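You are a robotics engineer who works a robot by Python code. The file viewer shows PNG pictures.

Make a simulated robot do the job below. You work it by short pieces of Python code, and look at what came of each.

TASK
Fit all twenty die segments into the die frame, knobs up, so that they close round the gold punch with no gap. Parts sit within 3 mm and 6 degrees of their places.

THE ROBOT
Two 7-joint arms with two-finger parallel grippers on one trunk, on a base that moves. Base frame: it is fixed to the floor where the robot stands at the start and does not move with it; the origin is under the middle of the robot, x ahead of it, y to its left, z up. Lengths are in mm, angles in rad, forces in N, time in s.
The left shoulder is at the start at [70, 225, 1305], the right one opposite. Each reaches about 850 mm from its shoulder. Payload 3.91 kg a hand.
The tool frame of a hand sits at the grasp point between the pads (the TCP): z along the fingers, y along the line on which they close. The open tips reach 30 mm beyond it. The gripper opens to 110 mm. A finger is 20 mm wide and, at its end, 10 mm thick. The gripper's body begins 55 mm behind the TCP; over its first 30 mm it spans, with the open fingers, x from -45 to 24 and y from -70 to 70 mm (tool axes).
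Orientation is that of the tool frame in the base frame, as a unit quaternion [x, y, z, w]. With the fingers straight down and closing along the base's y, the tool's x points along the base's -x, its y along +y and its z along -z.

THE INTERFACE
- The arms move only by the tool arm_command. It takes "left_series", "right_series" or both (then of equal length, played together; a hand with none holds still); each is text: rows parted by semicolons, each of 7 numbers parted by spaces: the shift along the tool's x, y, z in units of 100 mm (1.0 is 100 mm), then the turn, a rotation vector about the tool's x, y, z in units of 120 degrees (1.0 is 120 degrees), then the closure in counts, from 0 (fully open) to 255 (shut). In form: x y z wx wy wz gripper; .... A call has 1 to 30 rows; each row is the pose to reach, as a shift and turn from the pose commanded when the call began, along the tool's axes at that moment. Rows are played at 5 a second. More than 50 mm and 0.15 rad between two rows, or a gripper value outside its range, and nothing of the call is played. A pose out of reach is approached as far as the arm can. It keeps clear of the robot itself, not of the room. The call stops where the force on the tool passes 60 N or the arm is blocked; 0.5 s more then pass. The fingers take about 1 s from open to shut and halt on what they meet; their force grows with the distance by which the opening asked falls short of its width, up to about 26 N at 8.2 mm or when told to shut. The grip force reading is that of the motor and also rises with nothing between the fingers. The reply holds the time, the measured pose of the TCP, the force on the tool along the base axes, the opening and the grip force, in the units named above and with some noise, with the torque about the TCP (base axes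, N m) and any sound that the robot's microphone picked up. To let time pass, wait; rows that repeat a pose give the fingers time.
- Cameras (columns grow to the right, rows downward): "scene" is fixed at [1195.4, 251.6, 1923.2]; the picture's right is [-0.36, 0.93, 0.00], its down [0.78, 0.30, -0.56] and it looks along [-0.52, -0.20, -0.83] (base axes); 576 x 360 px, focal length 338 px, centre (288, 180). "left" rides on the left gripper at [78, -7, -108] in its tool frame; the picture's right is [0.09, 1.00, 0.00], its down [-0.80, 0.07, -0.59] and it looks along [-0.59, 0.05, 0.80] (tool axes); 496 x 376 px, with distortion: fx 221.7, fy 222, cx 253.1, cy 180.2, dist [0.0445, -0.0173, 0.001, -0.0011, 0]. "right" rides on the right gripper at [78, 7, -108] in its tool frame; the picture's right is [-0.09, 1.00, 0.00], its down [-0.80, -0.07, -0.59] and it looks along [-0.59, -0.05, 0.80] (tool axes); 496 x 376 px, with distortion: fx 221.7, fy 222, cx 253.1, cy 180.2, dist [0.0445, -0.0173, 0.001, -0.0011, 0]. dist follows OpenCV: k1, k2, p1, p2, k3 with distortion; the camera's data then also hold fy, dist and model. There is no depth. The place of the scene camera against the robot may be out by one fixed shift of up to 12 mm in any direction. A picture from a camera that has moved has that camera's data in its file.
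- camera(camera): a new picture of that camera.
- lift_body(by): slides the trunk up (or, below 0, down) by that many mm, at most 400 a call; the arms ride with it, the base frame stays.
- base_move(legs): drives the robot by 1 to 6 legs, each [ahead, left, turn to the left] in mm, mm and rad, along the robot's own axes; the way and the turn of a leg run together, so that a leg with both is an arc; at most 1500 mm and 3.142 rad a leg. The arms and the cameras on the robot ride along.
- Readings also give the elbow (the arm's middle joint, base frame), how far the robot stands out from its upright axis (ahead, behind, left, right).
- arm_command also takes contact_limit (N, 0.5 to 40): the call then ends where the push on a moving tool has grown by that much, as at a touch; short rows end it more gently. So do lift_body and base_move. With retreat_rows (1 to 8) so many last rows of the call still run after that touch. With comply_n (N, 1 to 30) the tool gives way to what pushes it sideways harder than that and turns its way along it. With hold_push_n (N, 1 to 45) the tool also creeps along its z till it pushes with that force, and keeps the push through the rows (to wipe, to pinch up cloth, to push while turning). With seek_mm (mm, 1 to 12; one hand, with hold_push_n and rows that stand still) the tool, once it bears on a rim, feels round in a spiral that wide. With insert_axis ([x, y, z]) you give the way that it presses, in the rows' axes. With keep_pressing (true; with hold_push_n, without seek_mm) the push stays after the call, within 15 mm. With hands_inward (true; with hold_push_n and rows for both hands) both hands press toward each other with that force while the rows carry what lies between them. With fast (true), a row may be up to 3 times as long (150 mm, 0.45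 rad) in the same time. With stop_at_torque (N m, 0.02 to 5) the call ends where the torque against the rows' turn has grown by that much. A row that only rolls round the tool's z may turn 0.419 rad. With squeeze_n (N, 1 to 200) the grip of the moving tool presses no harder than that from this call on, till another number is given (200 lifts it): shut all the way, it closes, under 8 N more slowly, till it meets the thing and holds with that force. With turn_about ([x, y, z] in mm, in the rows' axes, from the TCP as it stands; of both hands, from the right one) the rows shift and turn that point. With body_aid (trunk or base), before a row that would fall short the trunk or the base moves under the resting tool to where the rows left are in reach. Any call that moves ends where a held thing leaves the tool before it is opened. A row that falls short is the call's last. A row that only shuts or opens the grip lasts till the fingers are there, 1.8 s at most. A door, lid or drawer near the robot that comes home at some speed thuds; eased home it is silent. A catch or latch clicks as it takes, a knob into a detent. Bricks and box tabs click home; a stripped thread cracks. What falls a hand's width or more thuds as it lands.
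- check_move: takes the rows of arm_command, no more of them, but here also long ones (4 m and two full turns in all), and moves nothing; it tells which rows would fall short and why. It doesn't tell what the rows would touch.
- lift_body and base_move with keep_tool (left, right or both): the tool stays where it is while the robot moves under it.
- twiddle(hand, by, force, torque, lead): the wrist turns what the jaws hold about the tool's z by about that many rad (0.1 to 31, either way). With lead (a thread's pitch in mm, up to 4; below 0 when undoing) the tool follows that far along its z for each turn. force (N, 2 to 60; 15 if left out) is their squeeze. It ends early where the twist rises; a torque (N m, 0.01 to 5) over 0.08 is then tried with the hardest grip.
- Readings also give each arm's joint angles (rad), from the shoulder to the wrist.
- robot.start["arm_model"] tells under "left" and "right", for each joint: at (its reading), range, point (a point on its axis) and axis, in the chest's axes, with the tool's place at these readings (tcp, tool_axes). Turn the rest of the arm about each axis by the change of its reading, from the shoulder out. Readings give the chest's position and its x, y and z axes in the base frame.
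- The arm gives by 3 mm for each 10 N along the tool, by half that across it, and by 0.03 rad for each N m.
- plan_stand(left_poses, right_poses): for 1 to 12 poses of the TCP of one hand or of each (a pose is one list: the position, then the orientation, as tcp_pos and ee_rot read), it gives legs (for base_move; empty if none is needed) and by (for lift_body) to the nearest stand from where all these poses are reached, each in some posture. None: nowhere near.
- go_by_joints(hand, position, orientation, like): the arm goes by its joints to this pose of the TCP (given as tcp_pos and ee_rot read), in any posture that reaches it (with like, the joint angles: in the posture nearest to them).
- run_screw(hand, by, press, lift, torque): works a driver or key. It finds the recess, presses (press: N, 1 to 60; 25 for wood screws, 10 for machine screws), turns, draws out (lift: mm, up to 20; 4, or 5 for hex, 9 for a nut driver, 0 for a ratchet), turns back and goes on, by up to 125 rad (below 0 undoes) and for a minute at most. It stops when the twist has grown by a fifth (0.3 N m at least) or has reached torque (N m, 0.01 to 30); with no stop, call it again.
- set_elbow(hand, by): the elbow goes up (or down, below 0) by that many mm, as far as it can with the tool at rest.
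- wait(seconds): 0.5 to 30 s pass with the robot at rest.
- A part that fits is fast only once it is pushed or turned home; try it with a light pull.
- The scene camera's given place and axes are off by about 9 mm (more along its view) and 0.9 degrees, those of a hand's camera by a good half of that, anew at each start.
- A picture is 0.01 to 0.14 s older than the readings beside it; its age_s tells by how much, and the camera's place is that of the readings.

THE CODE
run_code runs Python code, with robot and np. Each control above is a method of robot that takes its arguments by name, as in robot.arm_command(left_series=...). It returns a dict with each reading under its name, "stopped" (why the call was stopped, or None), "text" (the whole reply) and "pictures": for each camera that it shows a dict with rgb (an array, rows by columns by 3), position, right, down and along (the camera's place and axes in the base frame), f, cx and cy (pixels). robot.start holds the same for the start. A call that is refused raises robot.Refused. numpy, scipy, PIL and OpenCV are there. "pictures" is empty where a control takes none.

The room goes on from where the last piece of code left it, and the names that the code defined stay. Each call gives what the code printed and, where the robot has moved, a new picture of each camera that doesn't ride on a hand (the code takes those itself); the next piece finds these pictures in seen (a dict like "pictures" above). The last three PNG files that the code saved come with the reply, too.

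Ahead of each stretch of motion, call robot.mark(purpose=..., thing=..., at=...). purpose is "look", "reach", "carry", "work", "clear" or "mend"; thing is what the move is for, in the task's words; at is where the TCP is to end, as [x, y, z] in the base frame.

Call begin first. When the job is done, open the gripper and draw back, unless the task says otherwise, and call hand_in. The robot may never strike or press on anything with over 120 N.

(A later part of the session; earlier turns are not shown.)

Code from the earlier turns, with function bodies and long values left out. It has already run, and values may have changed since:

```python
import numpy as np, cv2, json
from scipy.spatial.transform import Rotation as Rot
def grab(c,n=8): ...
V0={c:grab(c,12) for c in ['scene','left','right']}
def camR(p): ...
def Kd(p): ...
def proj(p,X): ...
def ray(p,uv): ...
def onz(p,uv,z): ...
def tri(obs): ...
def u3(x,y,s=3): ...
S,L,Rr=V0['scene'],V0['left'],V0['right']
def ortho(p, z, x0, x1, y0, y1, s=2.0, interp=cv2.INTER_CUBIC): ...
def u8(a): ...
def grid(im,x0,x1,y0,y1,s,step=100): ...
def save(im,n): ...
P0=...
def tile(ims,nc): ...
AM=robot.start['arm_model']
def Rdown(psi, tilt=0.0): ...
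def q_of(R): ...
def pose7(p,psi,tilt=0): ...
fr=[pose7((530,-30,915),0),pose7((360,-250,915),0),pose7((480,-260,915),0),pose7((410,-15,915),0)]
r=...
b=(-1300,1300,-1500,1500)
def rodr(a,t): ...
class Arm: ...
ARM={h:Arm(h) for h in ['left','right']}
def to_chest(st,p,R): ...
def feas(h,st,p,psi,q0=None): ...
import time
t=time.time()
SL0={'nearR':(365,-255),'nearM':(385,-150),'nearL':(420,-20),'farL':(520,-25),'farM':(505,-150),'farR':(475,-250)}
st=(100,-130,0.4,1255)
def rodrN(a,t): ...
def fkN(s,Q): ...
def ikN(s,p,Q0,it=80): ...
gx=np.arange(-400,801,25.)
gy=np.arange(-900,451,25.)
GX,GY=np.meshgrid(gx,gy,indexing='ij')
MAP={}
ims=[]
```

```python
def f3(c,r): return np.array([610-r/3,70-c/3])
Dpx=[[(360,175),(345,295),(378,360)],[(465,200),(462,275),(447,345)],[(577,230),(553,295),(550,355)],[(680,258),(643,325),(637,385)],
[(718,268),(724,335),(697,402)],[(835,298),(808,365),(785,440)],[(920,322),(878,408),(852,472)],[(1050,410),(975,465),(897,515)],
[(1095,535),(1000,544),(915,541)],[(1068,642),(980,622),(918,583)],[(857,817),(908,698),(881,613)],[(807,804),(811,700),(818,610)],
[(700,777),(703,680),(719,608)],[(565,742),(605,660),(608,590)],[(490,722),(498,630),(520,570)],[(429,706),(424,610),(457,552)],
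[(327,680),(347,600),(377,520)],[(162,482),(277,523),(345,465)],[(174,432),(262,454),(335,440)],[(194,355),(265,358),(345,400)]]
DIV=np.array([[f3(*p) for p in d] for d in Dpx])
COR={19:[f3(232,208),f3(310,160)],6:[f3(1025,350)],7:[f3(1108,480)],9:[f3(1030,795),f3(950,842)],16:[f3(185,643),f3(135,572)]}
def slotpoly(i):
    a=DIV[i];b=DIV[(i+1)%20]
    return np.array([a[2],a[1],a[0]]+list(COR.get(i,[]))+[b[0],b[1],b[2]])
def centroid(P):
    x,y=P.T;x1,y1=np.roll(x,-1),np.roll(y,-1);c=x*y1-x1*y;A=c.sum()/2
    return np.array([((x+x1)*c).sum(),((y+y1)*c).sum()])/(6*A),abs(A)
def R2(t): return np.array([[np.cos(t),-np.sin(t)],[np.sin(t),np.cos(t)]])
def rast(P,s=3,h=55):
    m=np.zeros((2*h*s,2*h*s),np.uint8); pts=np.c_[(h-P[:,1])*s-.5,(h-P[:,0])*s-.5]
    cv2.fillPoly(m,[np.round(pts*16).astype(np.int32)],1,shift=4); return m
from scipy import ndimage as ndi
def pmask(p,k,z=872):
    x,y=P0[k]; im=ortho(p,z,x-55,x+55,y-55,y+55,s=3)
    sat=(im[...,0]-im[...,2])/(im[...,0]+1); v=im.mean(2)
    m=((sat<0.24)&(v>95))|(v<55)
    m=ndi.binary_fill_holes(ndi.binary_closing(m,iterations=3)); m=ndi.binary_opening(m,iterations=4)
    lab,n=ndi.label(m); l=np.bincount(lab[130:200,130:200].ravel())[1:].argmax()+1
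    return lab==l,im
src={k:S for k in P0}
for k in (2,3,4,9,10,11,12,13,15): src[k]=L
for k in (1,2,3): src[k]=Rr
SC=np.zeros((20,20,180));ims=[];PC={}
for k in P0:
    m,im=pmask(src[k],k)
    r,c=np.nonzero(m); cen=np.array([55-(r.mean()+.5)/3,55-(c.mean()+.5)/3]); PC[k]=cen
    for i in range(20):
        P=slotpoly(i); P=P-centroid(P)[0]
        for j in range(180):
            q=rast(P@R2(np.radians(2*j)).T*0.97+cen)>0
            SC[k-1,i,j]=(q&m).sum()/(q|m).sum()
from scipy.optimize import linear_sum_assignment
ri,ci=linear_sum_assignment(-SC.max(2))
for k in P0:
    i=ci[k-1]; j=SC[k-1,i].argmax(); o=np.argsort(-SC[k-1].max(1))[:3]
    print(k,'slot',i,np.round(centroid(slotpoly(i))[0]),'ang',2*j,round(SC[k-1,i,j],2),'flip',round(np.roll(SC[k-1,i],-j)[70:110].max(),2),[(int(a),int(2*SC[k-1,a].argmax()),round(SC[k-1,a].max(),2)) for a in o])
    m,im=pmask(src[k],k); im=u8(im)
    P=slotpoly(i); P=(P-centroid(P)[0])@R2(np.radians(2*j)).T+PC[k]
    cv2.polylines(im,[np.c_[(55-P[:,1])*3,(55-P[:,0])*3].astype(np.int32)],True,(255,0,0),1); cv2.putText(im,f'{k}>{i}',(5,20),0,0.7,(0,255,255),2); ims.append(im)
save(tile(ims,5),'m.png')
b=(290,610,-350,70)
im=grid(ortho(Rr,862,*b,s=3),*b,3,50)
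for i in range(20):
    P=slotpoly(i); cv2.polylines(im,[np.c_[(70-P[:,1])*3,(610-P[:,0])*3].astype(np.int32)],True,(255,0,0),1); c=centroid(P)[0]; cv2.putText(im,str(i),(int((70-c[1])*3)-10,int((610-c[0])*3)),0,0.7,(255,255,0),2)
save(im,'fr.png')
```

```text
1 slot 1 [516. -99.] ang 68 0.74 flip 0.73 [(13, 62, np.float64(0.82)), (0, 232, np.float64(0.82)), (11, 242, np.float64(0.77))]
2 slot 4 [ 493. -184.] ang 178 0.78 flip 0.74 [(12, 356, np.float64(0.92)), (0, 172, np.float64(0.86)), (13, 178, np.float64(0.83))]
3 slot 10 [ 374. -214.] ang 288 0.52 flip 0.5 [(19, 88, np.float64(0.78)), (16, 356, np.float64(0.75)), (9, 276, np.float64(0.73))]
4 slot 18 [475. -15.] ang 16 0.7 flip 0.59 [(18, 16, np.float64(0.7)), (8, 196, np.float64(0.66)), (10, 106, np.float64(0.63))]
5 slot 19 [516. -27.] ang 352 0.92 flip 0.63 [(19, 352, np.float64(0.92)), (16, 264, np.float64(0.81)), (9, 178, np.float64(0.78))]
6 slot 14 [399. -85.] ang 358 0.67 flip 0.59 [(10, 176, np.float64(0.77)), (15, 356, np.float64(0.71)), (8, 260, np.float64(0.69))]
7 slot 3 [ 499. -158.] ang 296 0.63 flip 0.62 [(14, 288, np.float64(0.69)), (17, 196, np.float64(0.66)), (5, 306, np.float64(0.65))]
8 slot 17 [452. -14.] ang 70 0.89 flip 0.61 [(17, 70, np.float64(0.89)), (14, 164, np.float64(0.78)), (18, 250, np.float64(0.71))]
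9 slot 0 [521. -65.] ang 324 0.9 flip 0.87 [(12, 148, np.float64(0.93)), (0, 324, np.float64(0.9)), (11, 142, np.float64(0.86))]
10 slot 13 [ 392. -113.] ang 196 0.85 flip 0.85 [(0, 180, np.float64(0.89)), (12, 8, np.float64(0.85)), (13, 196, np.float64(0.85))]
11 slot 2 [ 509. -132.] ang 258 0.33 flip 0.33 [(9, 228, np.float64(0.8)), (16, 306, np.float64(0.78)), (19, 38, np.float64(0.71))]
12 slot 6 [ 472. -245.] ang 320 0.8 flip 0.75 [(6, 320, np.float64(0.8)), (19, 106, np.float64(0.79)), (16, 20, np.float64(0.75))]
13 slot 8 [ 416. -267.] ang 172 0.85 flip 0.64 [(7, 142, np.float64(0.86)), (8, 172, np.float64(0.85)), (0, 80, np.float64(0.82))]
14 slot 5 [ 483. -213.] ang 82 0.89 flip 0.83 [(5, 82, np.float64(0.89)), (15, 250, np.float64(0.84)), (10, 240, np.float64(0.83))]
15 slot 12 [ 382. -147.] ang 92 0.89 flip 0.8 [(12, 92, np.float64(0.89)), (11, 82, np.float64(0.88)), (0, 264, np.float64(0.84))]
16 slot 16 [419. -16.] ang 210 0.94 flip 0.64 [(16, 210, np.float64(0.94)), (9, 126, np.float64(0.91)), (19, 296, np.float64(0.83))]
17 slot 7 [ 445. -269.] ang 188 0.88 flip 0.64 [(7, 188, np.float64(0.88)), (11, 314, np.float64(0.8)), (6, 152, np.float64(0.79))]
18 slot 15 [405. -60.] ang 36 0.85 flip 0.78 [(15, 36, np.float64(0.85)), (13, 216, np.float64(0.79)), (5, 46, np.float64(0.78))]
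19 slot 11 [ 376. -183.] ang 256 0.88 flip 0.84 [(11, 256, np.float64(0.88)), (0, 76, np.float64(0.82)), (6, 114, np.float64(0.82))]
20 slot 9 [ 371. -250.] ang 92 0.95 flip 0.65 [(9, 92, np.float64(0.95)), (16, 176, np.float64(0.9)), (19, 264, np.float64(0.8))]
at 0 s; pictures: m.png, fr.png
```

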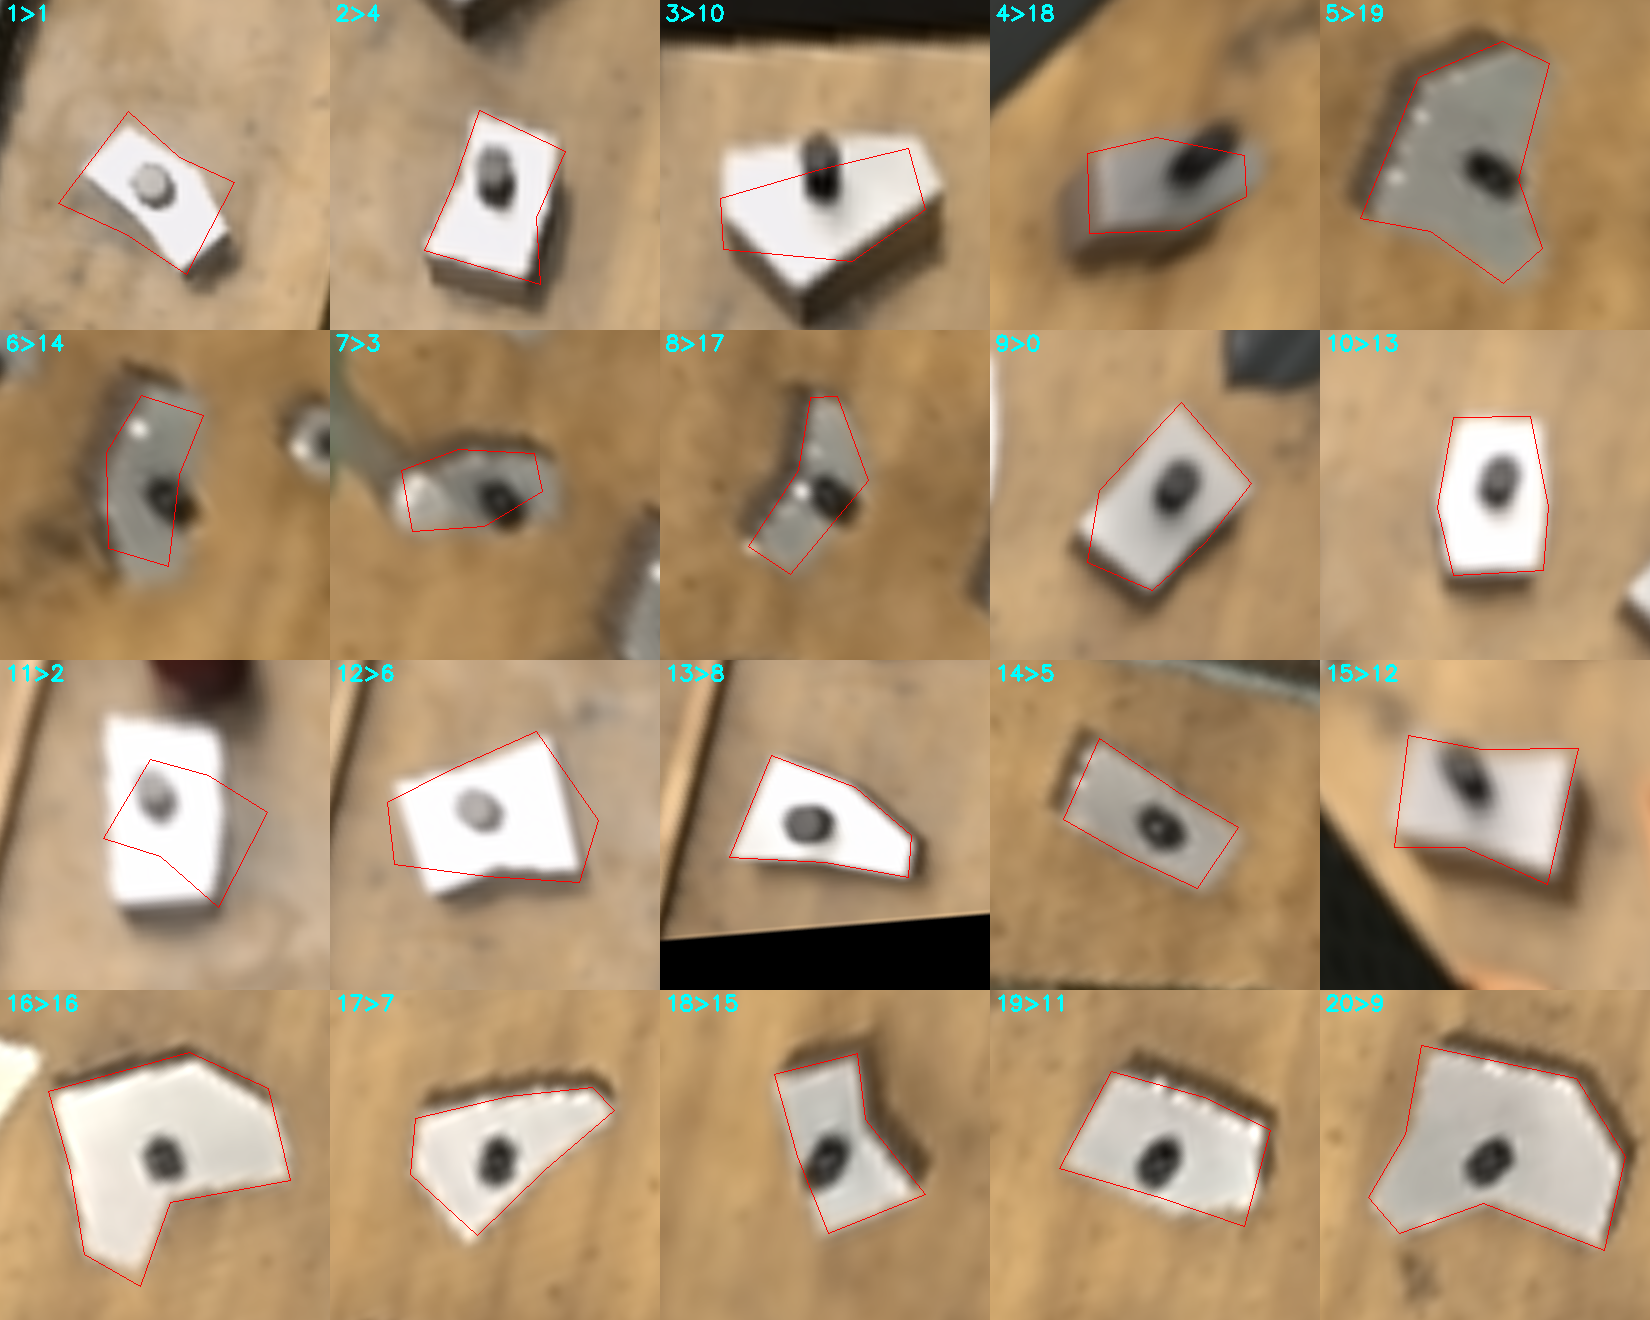

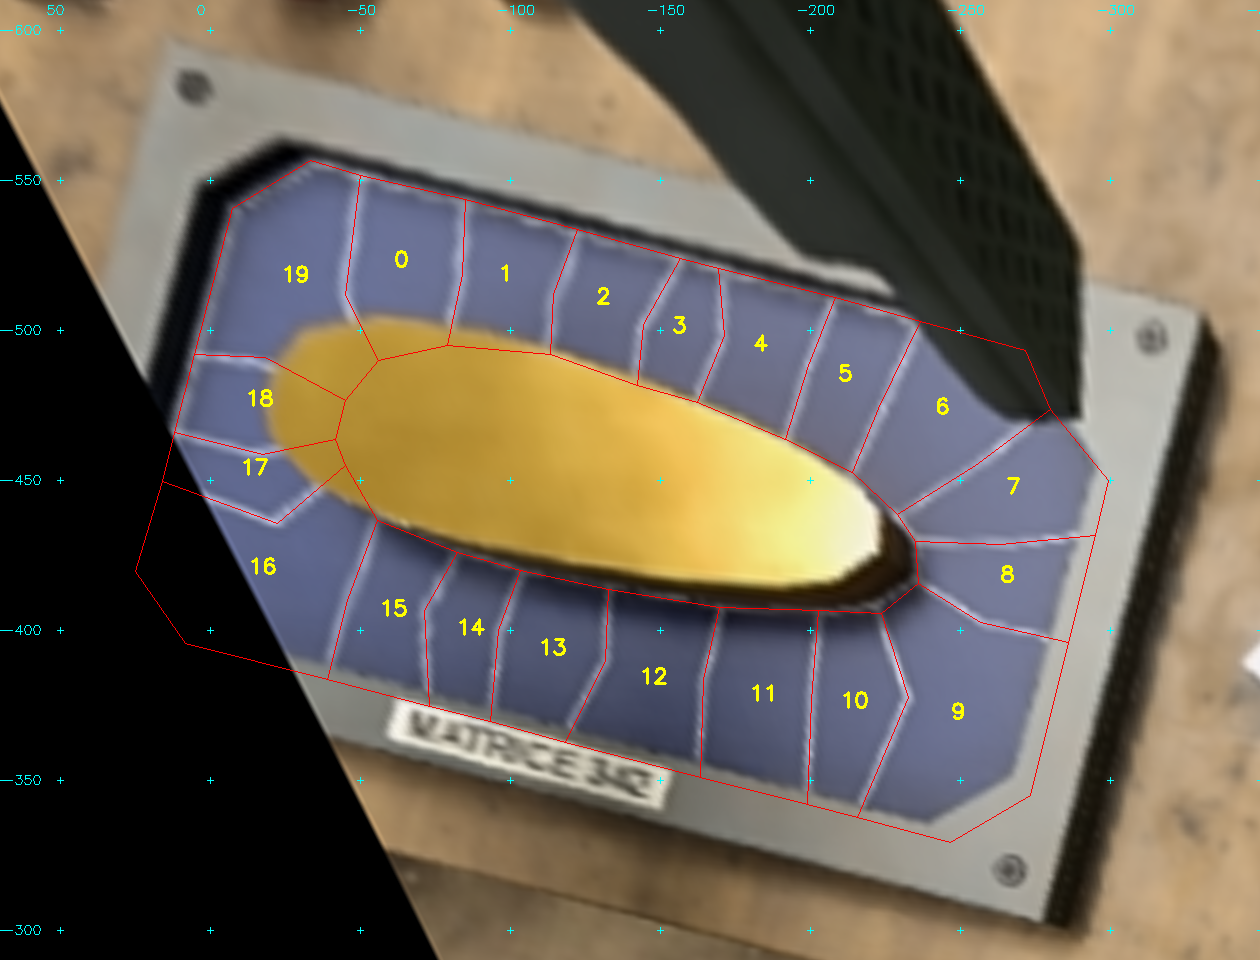

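```python
ASG={1:14,2:2,3:6,4:18,5:19,6:10,7:3,8:17,9:1,10:13,11:11,12:12,13:8,14:5,15:4,16:16,17:7,18:15,19:0,20:9}
SCEN={i:centroid(slotpoly(i))[0] for i in range(20)}
for k in P0:
    i=ASG[k]; j=SC[k-1,i].argmax(); d=(-2*j+180)%360-180
    print(k,i,'turn needed',d,round(SC[k-1,i,j],2),round(np.roll(SC[k-1,i],-j)[70:110].max(),2))
from scipy.interpolate import RegularGridInterpolator as RGI
MI={dz:RGI((gx,gy),ndi.median_filter(MAP[dz],3),bounds_error=False,fill_value=-0.1) for dz in MAP}
def marg(h,st,xy):
    xy=np.atleast_2d(xy); p=(xy-np.array(st[:2]))@R2(st[2])-np.array([5,0])
    if h=='left': p=p*[1,-1]
    m=np.minimum(MI[-500](p),MI[-400](p))
    d=np.linalg.norm(p-[65,-225],axis=1)
    m=np.where((d>578)|(d<190)|(np.linalg.norm(p,axis=1)<300),-0.1,m)
    return m
PK=np.array([P0[k] for k in P0],float); PL=np.array([SCEN[ASG[k]] for k in P0])
res=[]
for t in np.arange(-450,451,25):
  for n in (60,90,110,128):
    if t<-170 and n>90: continue
    xy=n*np.array([.972,-.233])+t*np.array([.233,.972])
    for th in np.arange(-1.3,1.11,0.1):
        st=(xy[0],xy[1],th)
        ok={h:np.minimum(marg(h,st,PK),marg(h,st,PL))>0.18 for h in ('left','right')}
        res.append((st,ok['left'],ok['right']))
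for nm,idx in (('right',2),('left',1)):
    print(nm)
    seenk=set()
    sets=[(frozenset(np.nonzero(r[idx])[0]+1),r) for r in res]
    uniq=set(s for s,_ in sets)
    for s in uniq:
        if len(s)>=5 and not any(s<t for t in uniq):
            rr=[r for ss,r in sets if ss==s]
            print(sorted(int(v) for v in s),len(rr),[np.round(r[0],1).tolist() for r in rr[:5]])
```

```text
1 14 turn needed -52 0.63 0.62
2 2 turn needed -178 0.71 0.69
3 6 turn needed -158 0.71 0.64
4 18 turn needed -16 0.7 0.59
5 19 turn needed 8 0.92 0.63
6 10 turn needed -176 0.77 0.68
7 3 turn needed 64 0.63 0.62
8 17 turn needed -70 0.89 0.61
9 1 turn needed 32 0.78 0.77
10 13 turn needed 164 0.85 0.85
11 11 turn needed -36 0.5 0.5
12 12 turn needed -110 0.72 0.71
13 8 turn needed -172 0.85 0.64
14 5 turn needed -82 0.89 0.83
15 4 turn needed 84 0.74 0.7
16 16 turn needed 150 0.94 0.64
17 7 turn needed 172 0.88 0.64
18 15 turn needed -36 0.85 0.78
19 0 turn needed -76 0.82 0.8
20 9 turn needed -92 0.95 0.65
right
[2, 7, 9, 10, 14, 15] 1 [[194.3, 261.8, 0.6]]
[1, 2, 3, 4, 6, 9] 6 [[-17.4, -458.4, 1.1], [-11.5, -434.1, 1.0], [-34.9, -402.8, 1.1], [-5.7, -409.8, 0.9], [0.1, -385.5, 0.9]]
[2, 3, 6, 7, 9, 11, 12, 15, 17] 9 [[104.9, 180.4, 0.7], [110.7, 204.7, 0.6], [145.7, 222.0, 0.5], [151.6, 246.3, 0.4], [171.0, 241.7, 0.3]]
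[2, 3, 5, 7, 8, 9, 13] 4 [[64.1, 10.3, 0.7], [64.1, 10.3, 0.8], [70.0, 34.6, 0.7], [105.0, 51.9, 0.5]]
[2, 3, 6, 7, 9, 11, 12, 13, 15] 2 [[110.7, 204.7, 0.4], [145.7, 222.0, 0.2]]
[1, 2, 3, 6, 7, 9, 11, 13] 1 [[93.3, 131.8, 0.2]]
[1, 7, 9, 10, 11, 12, 15, 16, 17, 18] 1 [[180.7, 367.8, 0.4]]
[2, 3, 7, 9, 10, 11, 15, 17] 1 [[194.3, 261.8, 0.5]]
[7, 9, 10, 11, 12, 15, 16, 17, 18, 19] 1 [[229.3, 407.6, 0.3]]
[2, 3, 6, 7, 9, 11, 14, 15, 17] 1 [[176.8, 188.9, 0.6]]
[1, 2, 3, 6, 9, 10, 11, 12, 13] 18 [[64.1, 10.3, 0.2], [70.0, 34.6, 0.2], [75.8, 58.9, 0.1], [105.0, 51.9, 0.0], [81.6, 83.2, 0.0]]
[1, 2, 6, 7, 9, 10, 11, 12, 13, 15] 1 [[157.4, 270.6, 0.1]]
[1, 9, 10, 11, 12, 13, 15, 17] 1 [[157.3, 399.1, 0.1]]
[1, 2, 3, 7, 9, 10, 11, 12, 13] 1 [[52.5, -38.3, 0.3]]
[1, 6, 7, 9, 10, 11, 12, 15, 16, 17] 1 [[223.4, 383.3, 0.2]]
[2, 3, 4, 5, 7, 8, 9, 10, 12] 3 [[29.2, -264.0, 1.1], [35.1, -239.7, 1.0], [40.9, -215.4, 0.9]]
[2, 3, 5, 7, 9, 13, 15] 8 [[99.1, 27.6, 0.8], [75.8, 58.9, 0.8], [105.0, 51.9, 0.7], [105.0, 51.9, 0.8], [110.8, 76.2, 0.6]]
[1, 2, 3, 4, 5, 7, 9] 2 [[35.0, -111.2, 0.8], [40.8, -86.9, 0.7]]
[2, 3, 5, 6, 7, 9, 15] 1 [[122.4, 124.8, 0.7]]
[1, 2, 3, 6, 7, 9, 10, 12, 13] 1 [[29.2, -135.5, 0.5]]
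[2, 3, 4, 5, 6, 7, 9, 10, 12, 13] 5 [[11.8, -336.9, 1.1], [-11.6, -305.6, 1.1], [17.6, -312.6, 1.0], [23.4, -288.3, 0.9], [29.2, -264.0, 0.8]]
[1, 2, 6, 7, 9, 10, 11, 12, 15, 17] 10 [[128.2, 277.6, 0.4], [128.2, 277.6, 0.5], [163.2, 294.9, 0.2], [163.2, 294.9, 0.3], [163.2, 294.9, 0.4]]
[1, 7, 9, 10, 15, 17, 18, 19] 2 [[174.9, 343.5, 0.5], [217.6, 359.0, 0.4]]
left
[2, 3, 4, 5, 7, 8, 9] 12 [[17.6, -312.6, -1.0], [23.4, -288.3, -1.1], [23.4, -288.3, -1.0], [29.2, -264.0, -1.1], [29.2, -264.0, -1.0]]
[2, 3, 6, 7, 9, 11, 12, 15, 17] 2 [[58.3, -14.0, -1.1], [87.5, -21.0, -1.0]]
[2, 3, 5, 7, 8, 9, 13] 1 [[46.7, -191.1, -1.0]]
[7, 9, 10, 11, 15, 16, 17, 20] 2 [[176.8, 188.9, -1.1], [182.7, 213.2, -1.2]]
[7, 9, 10, 11, 12, 15, 16, 17, 18, 19] 1 [[110.8, 76.2, -0.9]]
[2, 3, 5, 7, 9, 10, 12] 1 [[-5.7, -409.8, -1.0]]
[9, 10, 11, 12, 15, 16, 17, 19, 20] 3 [[159.3, 193.1, -1.0], [176.8, 188.9, -1.0], [145.7, 222.0, -1.1]]
[1, 2, 6, 7, 9, 10, 11, 12, 13, 15] 1 [[35.0, -111.2, -0.7]]
[1, 7, 9, 10, 11, 12, 15, 16, 17] 2 [[99.1, 156.1, -1.2], [104.9, 180.4, -1.3]]
[1, 6, 7, 9, 10, 11, 14, 15, 17] 2 [[165.2, 140.3, -1.3], [171.0, 164.6, -1.3]]
[2, 3, 6, 7, 9, 11, 13, 15] 4 [[72.0, -171.4, -0.6], [58.4, -142.5, -0.7], [35.0, -111.2, -0.9], [64.2, -118.2, -0.8]]
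[2, 3, 5, 7, 9, 13, 15] 17 [[52.5, -166.8, -1.0], [72.0, -171.4, -1.0], [72.0, -171.4, -0.9], [89.5, -175.6, -0.9], [89.5, -175.6, -0.8]]
[1, 2, 3, 4, 5, 7, 9] 1 [[0.1, -257.0, -1.2]]
[1, 6, 7, 9, 10, 11, 12, 15, 17, 18] 1 [[105.0, 51.9, -0.9]]
[2, 3, 4, 5, 7, 9, 10] 3 [[5.9, -361.2, -1.0], [11.8, -336.9, -1.0], [17.6, -312.6, -1.1]]
[1, 2, 3, 6, 7, 9, 10, 11, 12, 13] 1 [[-29.1, -378.5, -0.8]]
[2, 3, 6, 7, 9, 10, 11, 14, 15, 17] 1 [[153.5, 91.7, -1.3]]
[1, 2, 6, 7, 9, 10, 11, 12, 15, 17] 3 [[52.5, -38.3, -0.8], [58.3, -14.0, -0.9], [87.5, -21.0, -0.8]]
[6, 7, 9, 10, 11, 15, 16, 17, 19] 1 [[147.7, 144.5, -1.1]]
[9, 10, 11, 12, 13, 15, 17, 18] 2 [[70.0, 34.6, -0.6], [75.8, 58.9, -0.6]]
at 0 s; pictures: none, as the robot has not moved
```

```python
ST=dict(robot.start)
LOG=[]
def upd(r):
    global ST
    for k,v in r.items():
        if k not in('pictures',): ST[k]=v
    LOG.append({k:v for k,v in r.items() if k!='pictures'})
    return r
def tcp(h='right'):
    return np.array(ST[h+'_tcp_pos'],float),Rot.from_quat(ST[h+'_ee_rot']).as_matrix()
def psi_of(R): return np.arctan2(-R[1,0],-R[0,0])
def brief(h='right'):
    p,R=tcp(h)
    print('t',ST['time'],'stopped',ST['stopped'],'tcp',p,'psi %.1f'%np.degrees(psi_of(R)),'lean',np.round(R[:2,2],4),'F',ST[h+'_ft_force'],'gap',ST[h+'_finger_gap'],'gf',ST[h+'_gripper_force'],'q',np.round(ST[h+'_joint angles'],2),'chest z',ST['chest position'][2])
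VIEWS=[]
def view(tag,c='right',n=8):
    v=grab(c,n); v['tag']=tag
    if c!='scene':
        v['tcp']=tcp(c); v['gap']=ST[c+'_finger_gap']; v['q']=ST[c+'_joint angles']
    v['base']=ST['robot x, y, heading']; v['id']=len(VIEWS); VIEWS.append(v); return v
for c in ('scene','left','right'):
    v=V0[c]; v['tag']='start'; v['id']=len(VIEWS)
    if c!='scene': v['tcp']=tcp(c); v['gap']=110
    VIEWS.append(v)
robot.mark(purpose='reach',thing='die segments (stand within reach of them and the die frame)',at=[486,-340,1261])
r=upd(robot.base_move(legs=[[63,24,0.2]])); print(r['text'])
r=upd(robot.lift_body(by=80)); print(r['text'])
v=view('A'); vl=view('A','left')
for w in (V0['right'],v,V0['left'],vl):
    p,R=w['tcp']; print(R.T@(w['position']-p),np.round(R.T@camR(w),4).T.tolist())
save(cv2.resize(v['rgb'],None,fx=2,fy=2,interpolation=cv2.INTER_CUBIC),'r.png')
save(cv2.resize(vl['rgb'],None,fx=2,fy=2,interpolation=cv2.INTER_CUBIC),'l.png')
```

```text
time: 1.8
left_tcp_pos: [569.0, 101.1, 1217.2]
left_ee_rot: [-0.102, 0.995, 0.0, -0.001]
left_ft_force: [0.5, -0.3, -0.1]
left_wrist_torque: [0.04, -0.02, 0.02]
left_finger_gap: 109.8
left_gripper_force: 0.0
left_joint angles: [2.203, -0.038, -1.939, 1.204, -1.463, 0.723, 2.735]
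left_elbow: [331.8, 286.2, 1477.3]
right_tcp_pos: [490.0, -336.8, 1179.8]
right_ee_rot: [-0.102, 0.995, 0.001, -0.002]
right_ft_force: [0.6, 0.3, -0.4]
right_wrist_torque: [0.03, 0.0, 0.01]
right_finger_gap: 110.2
right_gripper_force: 0.2
right_joint angles: [0.241, 2.206, -0.195, 2.053, -1.335, 0.581, 1.981]
right_elbow: [205.0, -417.6, 1478.2]
trunk travel left (down, up): [-800.0, 140.0]
robot x, y, heading: [59.4, 30.7, 0.205]
stands out: [564.0, 265.0, 283.0, 546.0]
chest position: [68.1, 29.0, 1304.2]
chest axes: [[0.9792, 0.2027, -0.0049], [-0.2027, 0.9792, 0.0011], [0.0051, -0.0001, 1.0]]
time: 3.3
left_tcp_pos: [569.3, 99.0, 1297.2]
left_ee_rot: [-0.101, 0.995, 0.001, -0.001]
left_ft_force: [0.3, 0.1, -0.6]
left_wrist_torque: [-0.01, -0.02, 0.01]
left_finger_gap: 109.8
left_gripper_force: 0.1
left_joint angles: [2.204, -0.042, -1.944, 1.203, -1.459, 0.728, 2.733]
left_elbow: [331.6, 283.5, 1557.5]
right_tcp_pos: [488.2, -337.3, 1261.2]
right_ee_rot: [-0.102, 0.995, 0.001, -0.001]
right_ft_force: [-0.1, -0.7, 0.3]
right_wrist_torque: [0.0, 0.01, 0.03]
right_finger_gap: 110.2
right_gripper_force: 0.1
right_joint angles: [0.236, 2.204, -0.19, 2.051, -1.335, 0.581, 1.983]
right_elbow: [202.1, -420.0, 1558.6]
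trunk travel left (down, up): [-880.0, 60.0]
robot x, y, heading: [59.1, 30.6, 0.205]
stands out: [563.0, 265.0, 282.0, 548.0]
chest position: [65.0, 26.8, 1384.9]
chest axes: [[0.9793, 0.2022, -0.0034], [-0.2022, 0.9793, 0.0021], [0.0038, -0.0014, 1.0]]
[  78.22494268    8.41247134 -106.07133764] [[-0.0866, 0.9962, 0.0006], [-0.8004, -0.0692, -0.5955], [-0.5932, -0.052, 0.8034]]
[  77.23631325    7.41582938 -106.84627925] [[-0.0879, 0.9961, 0.0007], [-0.8018, -0.0703, -0.5935], [-0.5911, -0.0527, 0.8049]]
[  77.2   -5.7 -106.3] [[0.0878, 0.9961, -0.0006], [-0.8009, 0.0703, -0.5947], [-0.5924, 0.0527, 0.804]]
[  78.20645893   -6.82921814 -108.97560076] [[0.0894, 0.996, 0.0008], [-0.8007, 0.0724, -0.5946], [-0.5923, 0.0526, 0.804]]
at 3 s; pictures: scene, r.png, l.png
```

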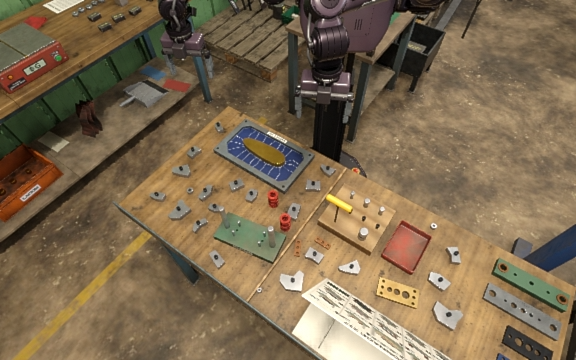

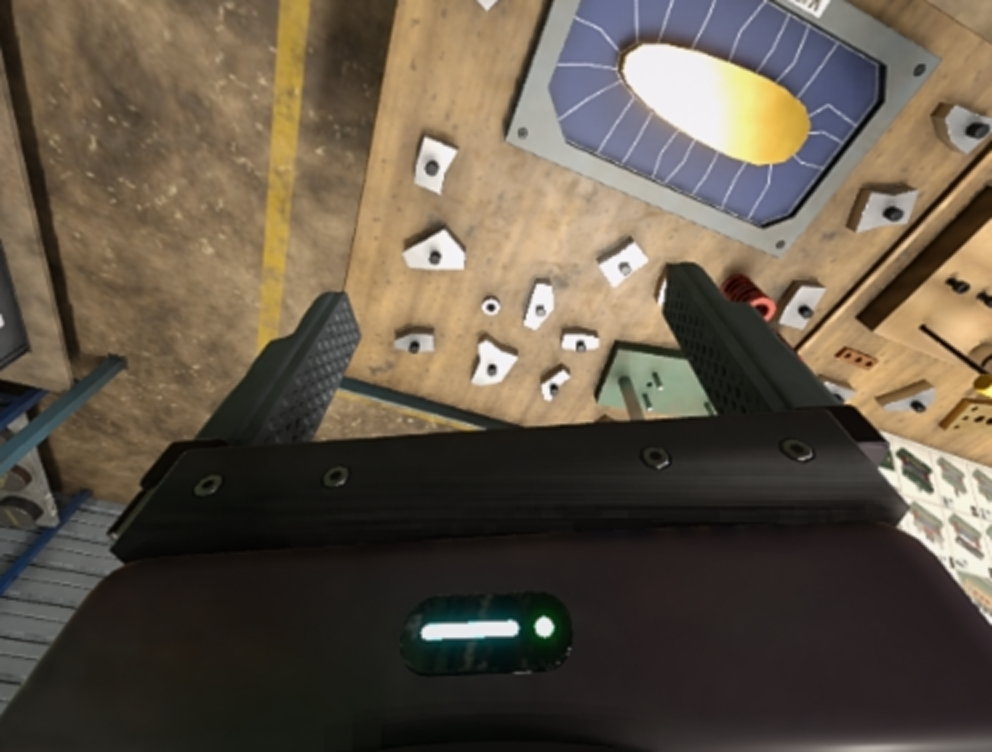

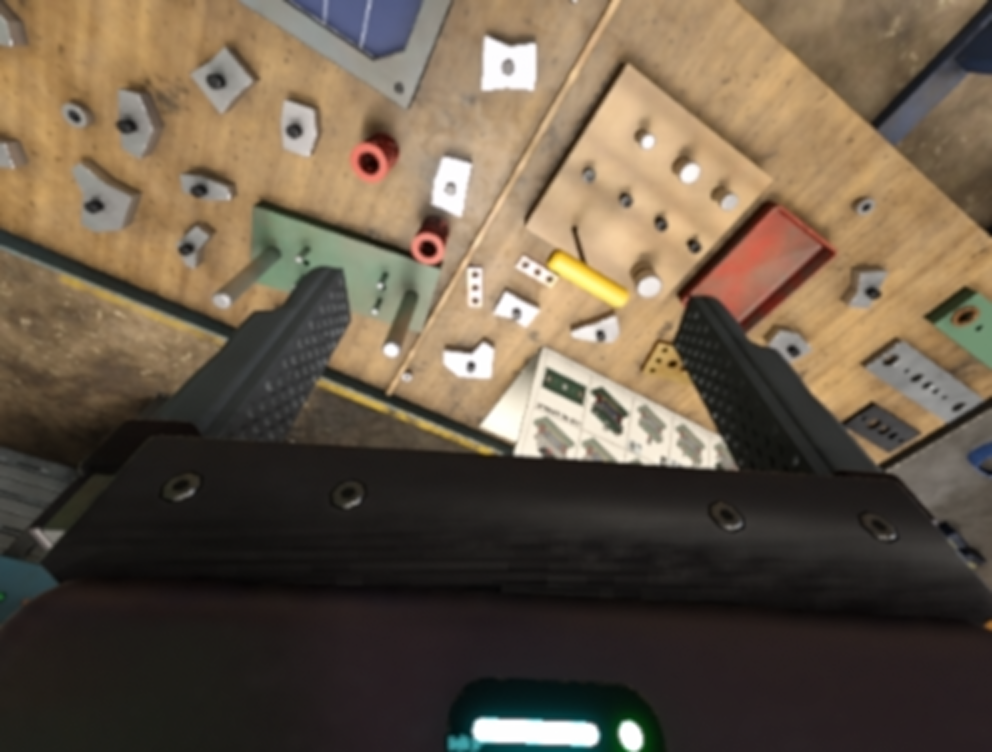

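```python
def fillet(pts,rad):
    # polyline with rounded corners, dense
    pts=[np.array(p,float) for p in pts]; out=[pts[0]]
    for i in range(1,len(pts)-1):
        a,b,c=pts[i-1],pts[i],pts[i+1]; la,lc=np.linalg.norm(a-b),np.linalg.norm(c-b)
        r=rad[i-1] if hasattr(rad,'__len__') else rad
        ra=min(r,la*(0.5 if i>1 else 0.8)); rc=min(r,lc*(0.5 if i<len(pts)-2 else 0.8))
        p0=b+(a-b)/la*ra; p1=b+(c-b)/lc*rc
        for t in np.linspace(0,1,15): out.append((1-t)**2*p0+2*t*(1-t)*b+t*t*p1)
    out.append(pts[-1]); return np.array(out)
def prof(n,a=0.25,b=0.3):
    t=np.linspace(0,1,2001); v=np.minimum(1,np.minimum(t/a+0.12,(1-t)/b+0.06)); s=np.r_[0,np.cumsum(v[1:]+v[:-1])]; s/=s[-1]
    return np.interp(np.arange(1,n+1)/n,t,s)
def path(pts,dpsi,rad=50,vmax=46,wmax=0.145,turn=(0,1),nmin=2,n=None):
    P=fillet(pts,rad); d=np.r_[0,np.cumsum(np.linalg.norm(np.diff(P,axis=0),axis=1))]
    N=n or nmin
    while True:
        s=prof(N); Q=np.stack([np.interp(s*d[-1],d,P[:,i]) for i in range(3)],1)
        t=np.clip((np.arange(1,N+1)/N-turn[0])/(turn[1]-turn[0]),0,1)
        f=np.interp(t,np.linspace(0,1,201),np.r_[0,prof(200,0.2,0.2)])
        if n or (np.linalg.norm(np.diff(np.vstack([P[0],Q]),axis=0),axis=1).max()<=vmax and np.abs(np.diff(np.r_[0,f])*dpsi).max()<=wmax): return Q,f
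        N+=1
def cnt(mm): return float(np.clip(255*(1-mm/110),0,255))
def rows_of(p0,R0,Q,Rs,G):
    out=[];prev=np.zeros(3)
    for q,R,g in zip(Q,Rs,G):
        d=R0.T@(q-p0)/100; w=Rot.from_matrix(R0.T@R).as_rotvec()
        a=np.linalg.norm(w)
        if a>1e-6:
            w2=w*(a-2*np.pi)/a
            if np.linalg.norm(w2-prev)<np.linalg.norm(w-prev): w=w2
        prev=w
        out.append(' '.join('%.5f'%v for v in np.r_[d,w/np.radians(120)])+' %d'%round(g))
    return '; '.join(out)
def plan(p0,R0,pts,dpsi,g,Rend=None,**kw):
    Q,f=path([p0]+list(pts),dpsi,**kw)
    Re=Rdown(psi_of(R0)+dpsi) if Rend is None else Rend
    res=Rot.from_matrix(Re@(Rot.from_euler('z',dpsi).as_matrix()@R0).T).as_rotvec()
    Rs=[Rot.from_rotvec(res*x).as_matrix()@Rot.from_euler('z',dpsi*x).as_matrix()@R0 for x in f]
    G=np.broadcast_to(g,len(Q))
    return Q,Rs,G
p0,R0=tcp('right')
for test in ['0.3 0 0 0 0 0.19 0','0.3 0 0 0.002 0 0.19 0']:
    try: print(robot.check_move(right_series=test)['text'])
    except Exception as e: print(e)
# view 1: along the frame from its right end
psi1=np.radians(76.5); cam=np.array([428,-275,1150.]); t1=cam-Rdown(psi1)@np.array([78,7,-108.]); print(t1)
Q,Rs,G=plan(p0,R0,[t1],psi1-psi_of(R0),cnt(110)); sr=rows_of(p0,R0,Q,Rs,G); print(len(Q))
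pl,Rl=tcp('left')
bx,by,bh=ST['robot x, y, heading']
tl=np.r_[np.array([bx,by])+R2(bh)@np.array([360,400]),1270]; print(tl)
Ql,Rls,Gl=plan(pl,Rl,[tl],0.0,0); print(len(Ql))
N=max(len(Q),len(Ql))
sr=rows_of(p0,R0,*plan(p0,R0,[t1],psi1-psi_of(R0),0,n=N)); sl=rows_of(pl,Rl,*plan(pl,Rl,[tl],0.0,0,n=N))
print(robot.check_move(left_series=sl,right_series=sr)['text'])
print(robot.camera(camera='right')['pictures']['right']['position'],v['position'])
```

```text
every row is in reach
every row is in reach
[ 453.01532782 -200.78926376 1042.        ]
10
[ 330.13509047  495.50857137 1270.        ]
14
left hand would fall short: row 11, 12, 13, 14 (row 11: joint 3, 5 at its end (1 is at the shoulder); short by 38.0 mm and 0.0 rad; another posture of the arm reaches the last pose; with body_aid the robot looks for a place from which the rows are in reach)
[ 411.3 -345.9 1368.2] [ 411.3 -345.9 1368.2]
at 3 s; pictures: scene
```

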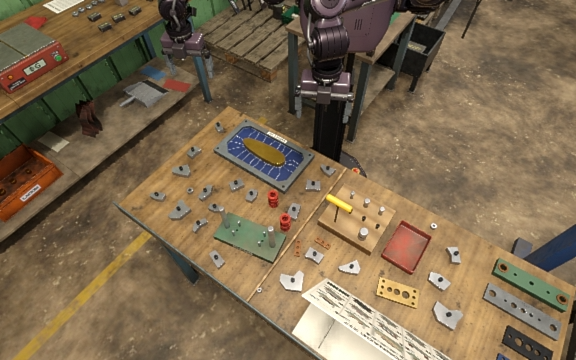

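```python
for rp,z,dp in [((400,380),1130,0),((420,350),1150,0),((380,400),1100,0),((440,330),1180,0),((440,330),1130,-0.3)]:
    tl=np.r_[np.array([bx,by])+R2(bh)@np.array(rp),z]
    N=max(10,len(plan(pl,Rl,[tl],dp,0)[0]))
    sr=rows_of(p0,R0,*plan(p0,R0,[t1],psi1-psi_of(R0),0,n=N)); sl=rows_of(pl,Rl,*plan(pl,Rl,[tl],dp,0,n=N))
    print(rp,z,N,robot.check_move(left_series=sl,right_series=sr)['text'])
```

```text
(400, 380) 1130 14 every row is in reach
(420, 350) 1150 12 every row is in reach
(380, 400) 1100 15 every row is in reach
(440, 330) 1180 12 every row is in reach
(440, 330) 1130 12 every row is in reach
at 3 s; pictures: scene
```

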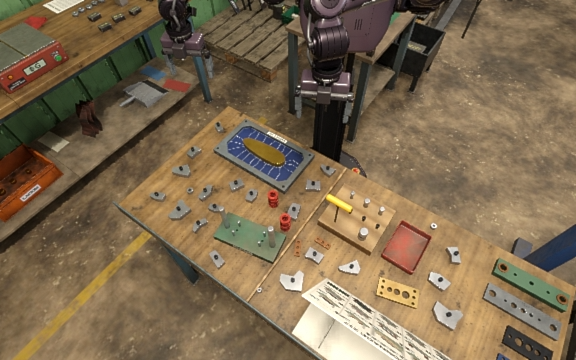

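```python
tl=np.r_[np.array([bx,by])+R2(bh)@np.array([400,380]),1130]; N=14
sr=rows_of(p0,R0,*plan(p0,R0,[t1],psi1-psi_of(R0),0,n=N)); sl=rows_of(pl,Rl,*plan(pl,Rl,[tl],0,0,n=N))
robot.mark(purpose='look',thing='die frame and its drawn places',at=t1.round().tolist())
r=upd(robot.arm_command(left_series=sl,right_series=sr)); print(r['text']); print(r['pictures'].keys())
v=view('F1'); vl=view('park','left')
for w in (v,vl):
    p,R=w['tcp']; print(R.T@(w['position']-p),np.round(R.T@camR(w),4).T.tolist())
print(cam,v['position'])
def show(v,n='r.png',s=3): save(cv2.resize(v['rgb'],None,fx=s,fy=s,interpolation=cv2.INTER_CUBIC),n)
show(v); show(vl,'l.png',2)
```

```text
time: 7.3
left_tcp_pos: [370.5, 484.7, 1130.9]
left_ee_rot: [-0.101, 0.995, 0.0, -0.001]
left_ft_force: [0.0, 0.9, 0.1]
left_wrist_torque: [0.0, -0.01, 0.02]
left_finger_gap: 109.8
left_gripper_force: 0.1
left_joint angles: [2.381, 1.328, -2.443, 1.997, -1.428, 0.126, 2.168]
left_elbow: [94.5, 561.2, 1431.5]
right_tcp_pos: [452.3, -199.1, 1041.5]
right_ee_rot: [-0.619, 0.785, -0.003, 0.0]
right_ft_force: [-0.2, 1.0, 0.1]
right_wrist_torque: [0.01, 0.01, -0.02]
right_finger_gap: 110.2
right_gripper_force: 0.1
right_joint angles: [-0.719, 2.208, 0.182, 2.267, -0.796, -0.009, 1.431]
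right_elbow: [354.7, -383.6, 1504.7]
left joints allow a turn about the tool's z of: [5.061, -0.698]
right joints allow a turn about the tool's z of: [1.571, -4.538]
trunk travel left (down, up): [-880.0, 60.0]
robot x, y, heading: [59.1, 30.6, 0.205]
stands out: [447.0, 265.0, 587.0, 545.0]
chest position: [64.3, 30.6, 1384.4]
chest axes: [[0.9793, 0.2022, -0.0029], [-0.2022, 0.9793, -0.0003], [0.0028, 0.0009, 1.0]]
dict_keys([])
[  78.78766424    7.32921417 -107.24367853] [[-0.0882, 0.9961, 0.0005], [-0.8017, -0.0707, -0.5935], [-0.5912, -0.0527, 0.8048]]
[  78.8101172    -6.41605845 -107.14471345] [[0.0878, 0.9961, -0.0012], [-0.8009, 0.0698, -0.5948], [-0.5924, 0.0532, 0.8039]]
[ 428. -275. 1150.] [ 426.4 -273.5 1149. ]
at 7 s; pictures: scene, r.png, l.png
```

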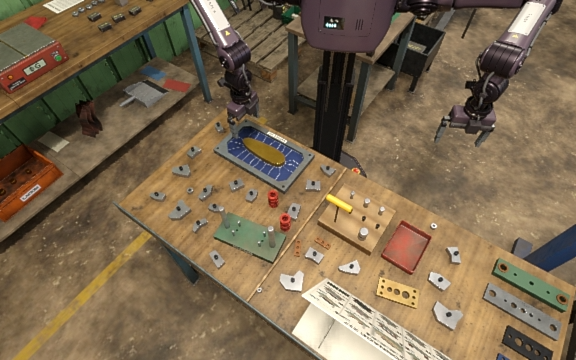

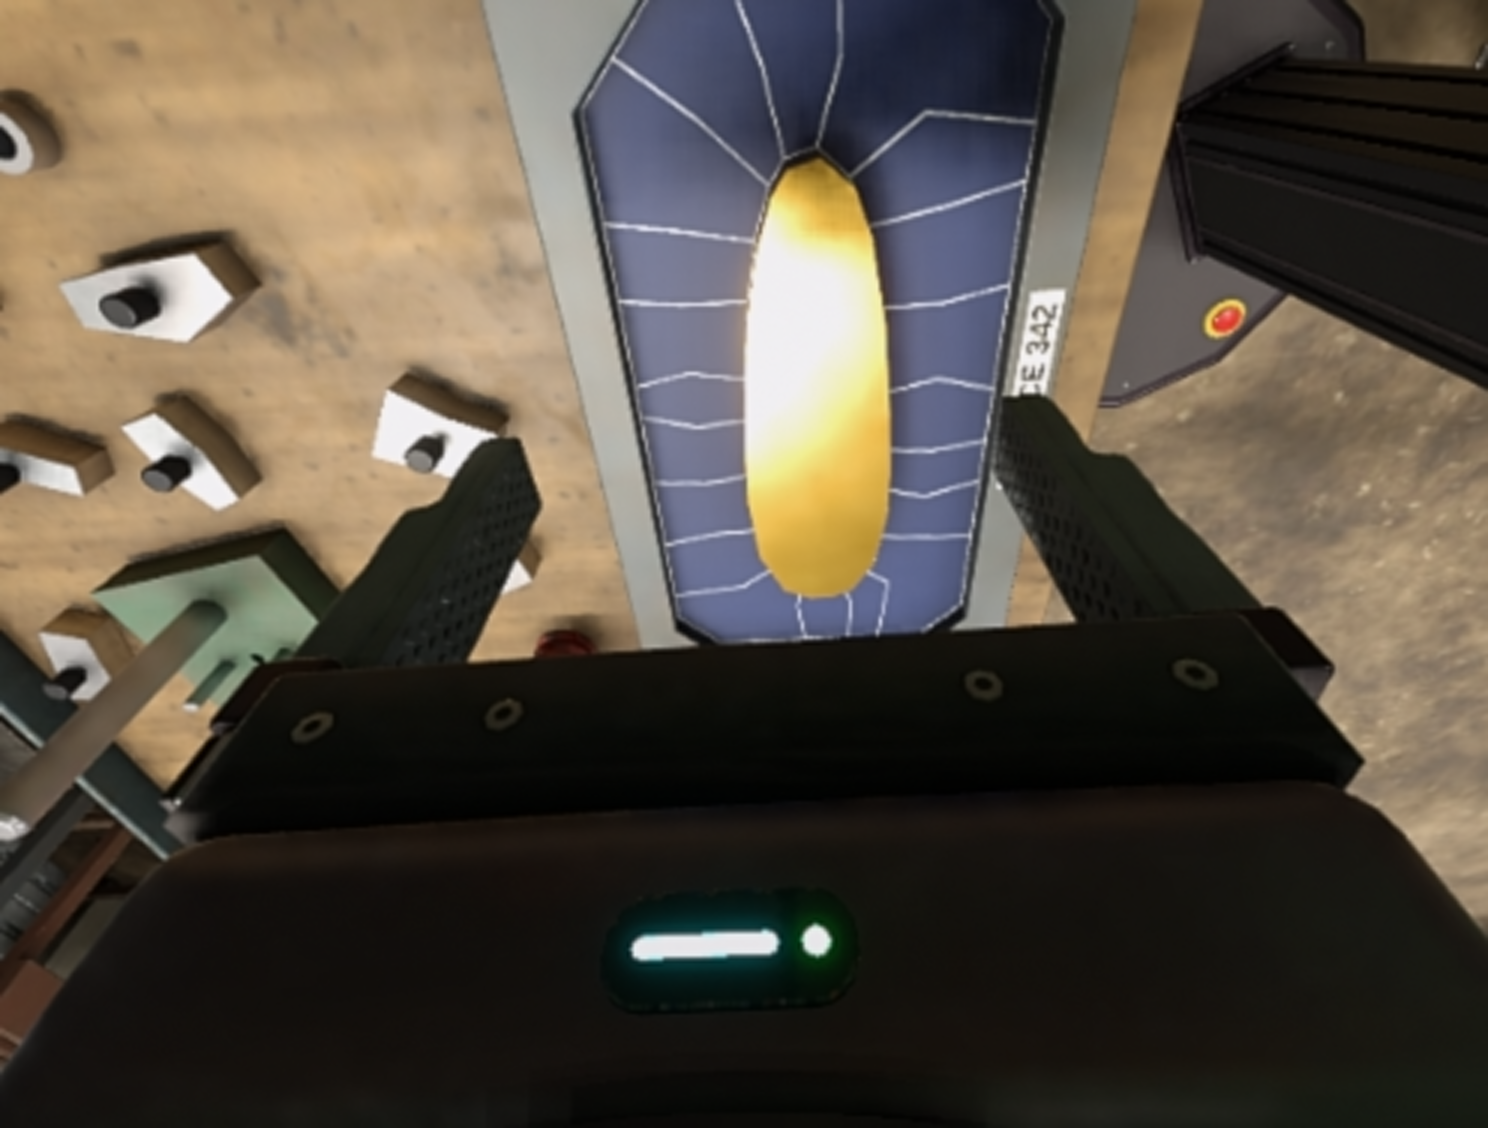

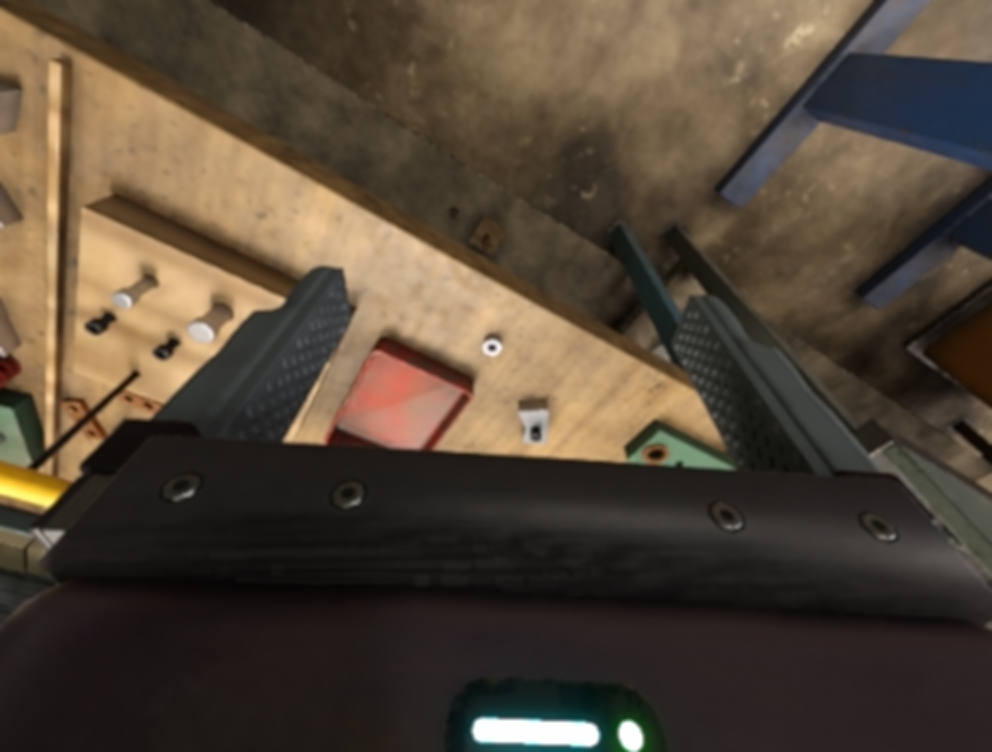

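```python
p0,R0=tcp('right')
psi2=np.radians(166.5); cam=np.array([522,-125,1120.]); t2=cam-Rdown(psi2)@np.array([78,7,-108.]); print(t2)
sr=rows_of(p0,R0,*plan(p0,R0,[t2],psi2-psi_of(R0),0,wmax=0.3)); print(sr.count(';')+1)
print(robot.check_move(right_series=sr)['text'])
robot.mark(purpose='look',thing='die frame and its drawn places',at=t2.round().tolist())
try:
    r=upd(robot.arm_command(right_series=sr))
except robot.Refused as e:
    print('refused',e)
    sr=rows_of(p0,R0,*plan(p0,R0,[t2],psi2-psi_of(R0),0)); r=upd(robot.arm_command(right_series=sr))
brief()
v=view('F2'); p,R=v['tcp']; print(R.T@(v['position']-p),np.round(R.T@camR(v),4).T.tolist()); print(cam,v['position'])
show(v)
```

```text
[ 447.78926376  -99.98467218 1012.        ]
7
every row is in reach
refused row 2 steps farther than a row can; nothing moved
t 10.4 stopped None tcp [ 446.6 -101.3 1011.8] psi 166.6 lean [-0.004   0.0005] F [0.4, 0.2, 0.6] gap 110.2 gf 0.1 q [-1.09  2.49  0.54  2.19 -0.77 -0.06  0.18] chest z 1386.6
[  78.05507061    4.94275603 -108.70867084] [[-0.0887, 0.9961, -0.0018], [-0.7996, -0.0723, -0.5962], [-0.594, -0.0515, 0.8029]]
[ 522. -125. 1120.] [ 521.8 -124.3 1120.2]
at 10 s; pictures: scene, r.png
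```

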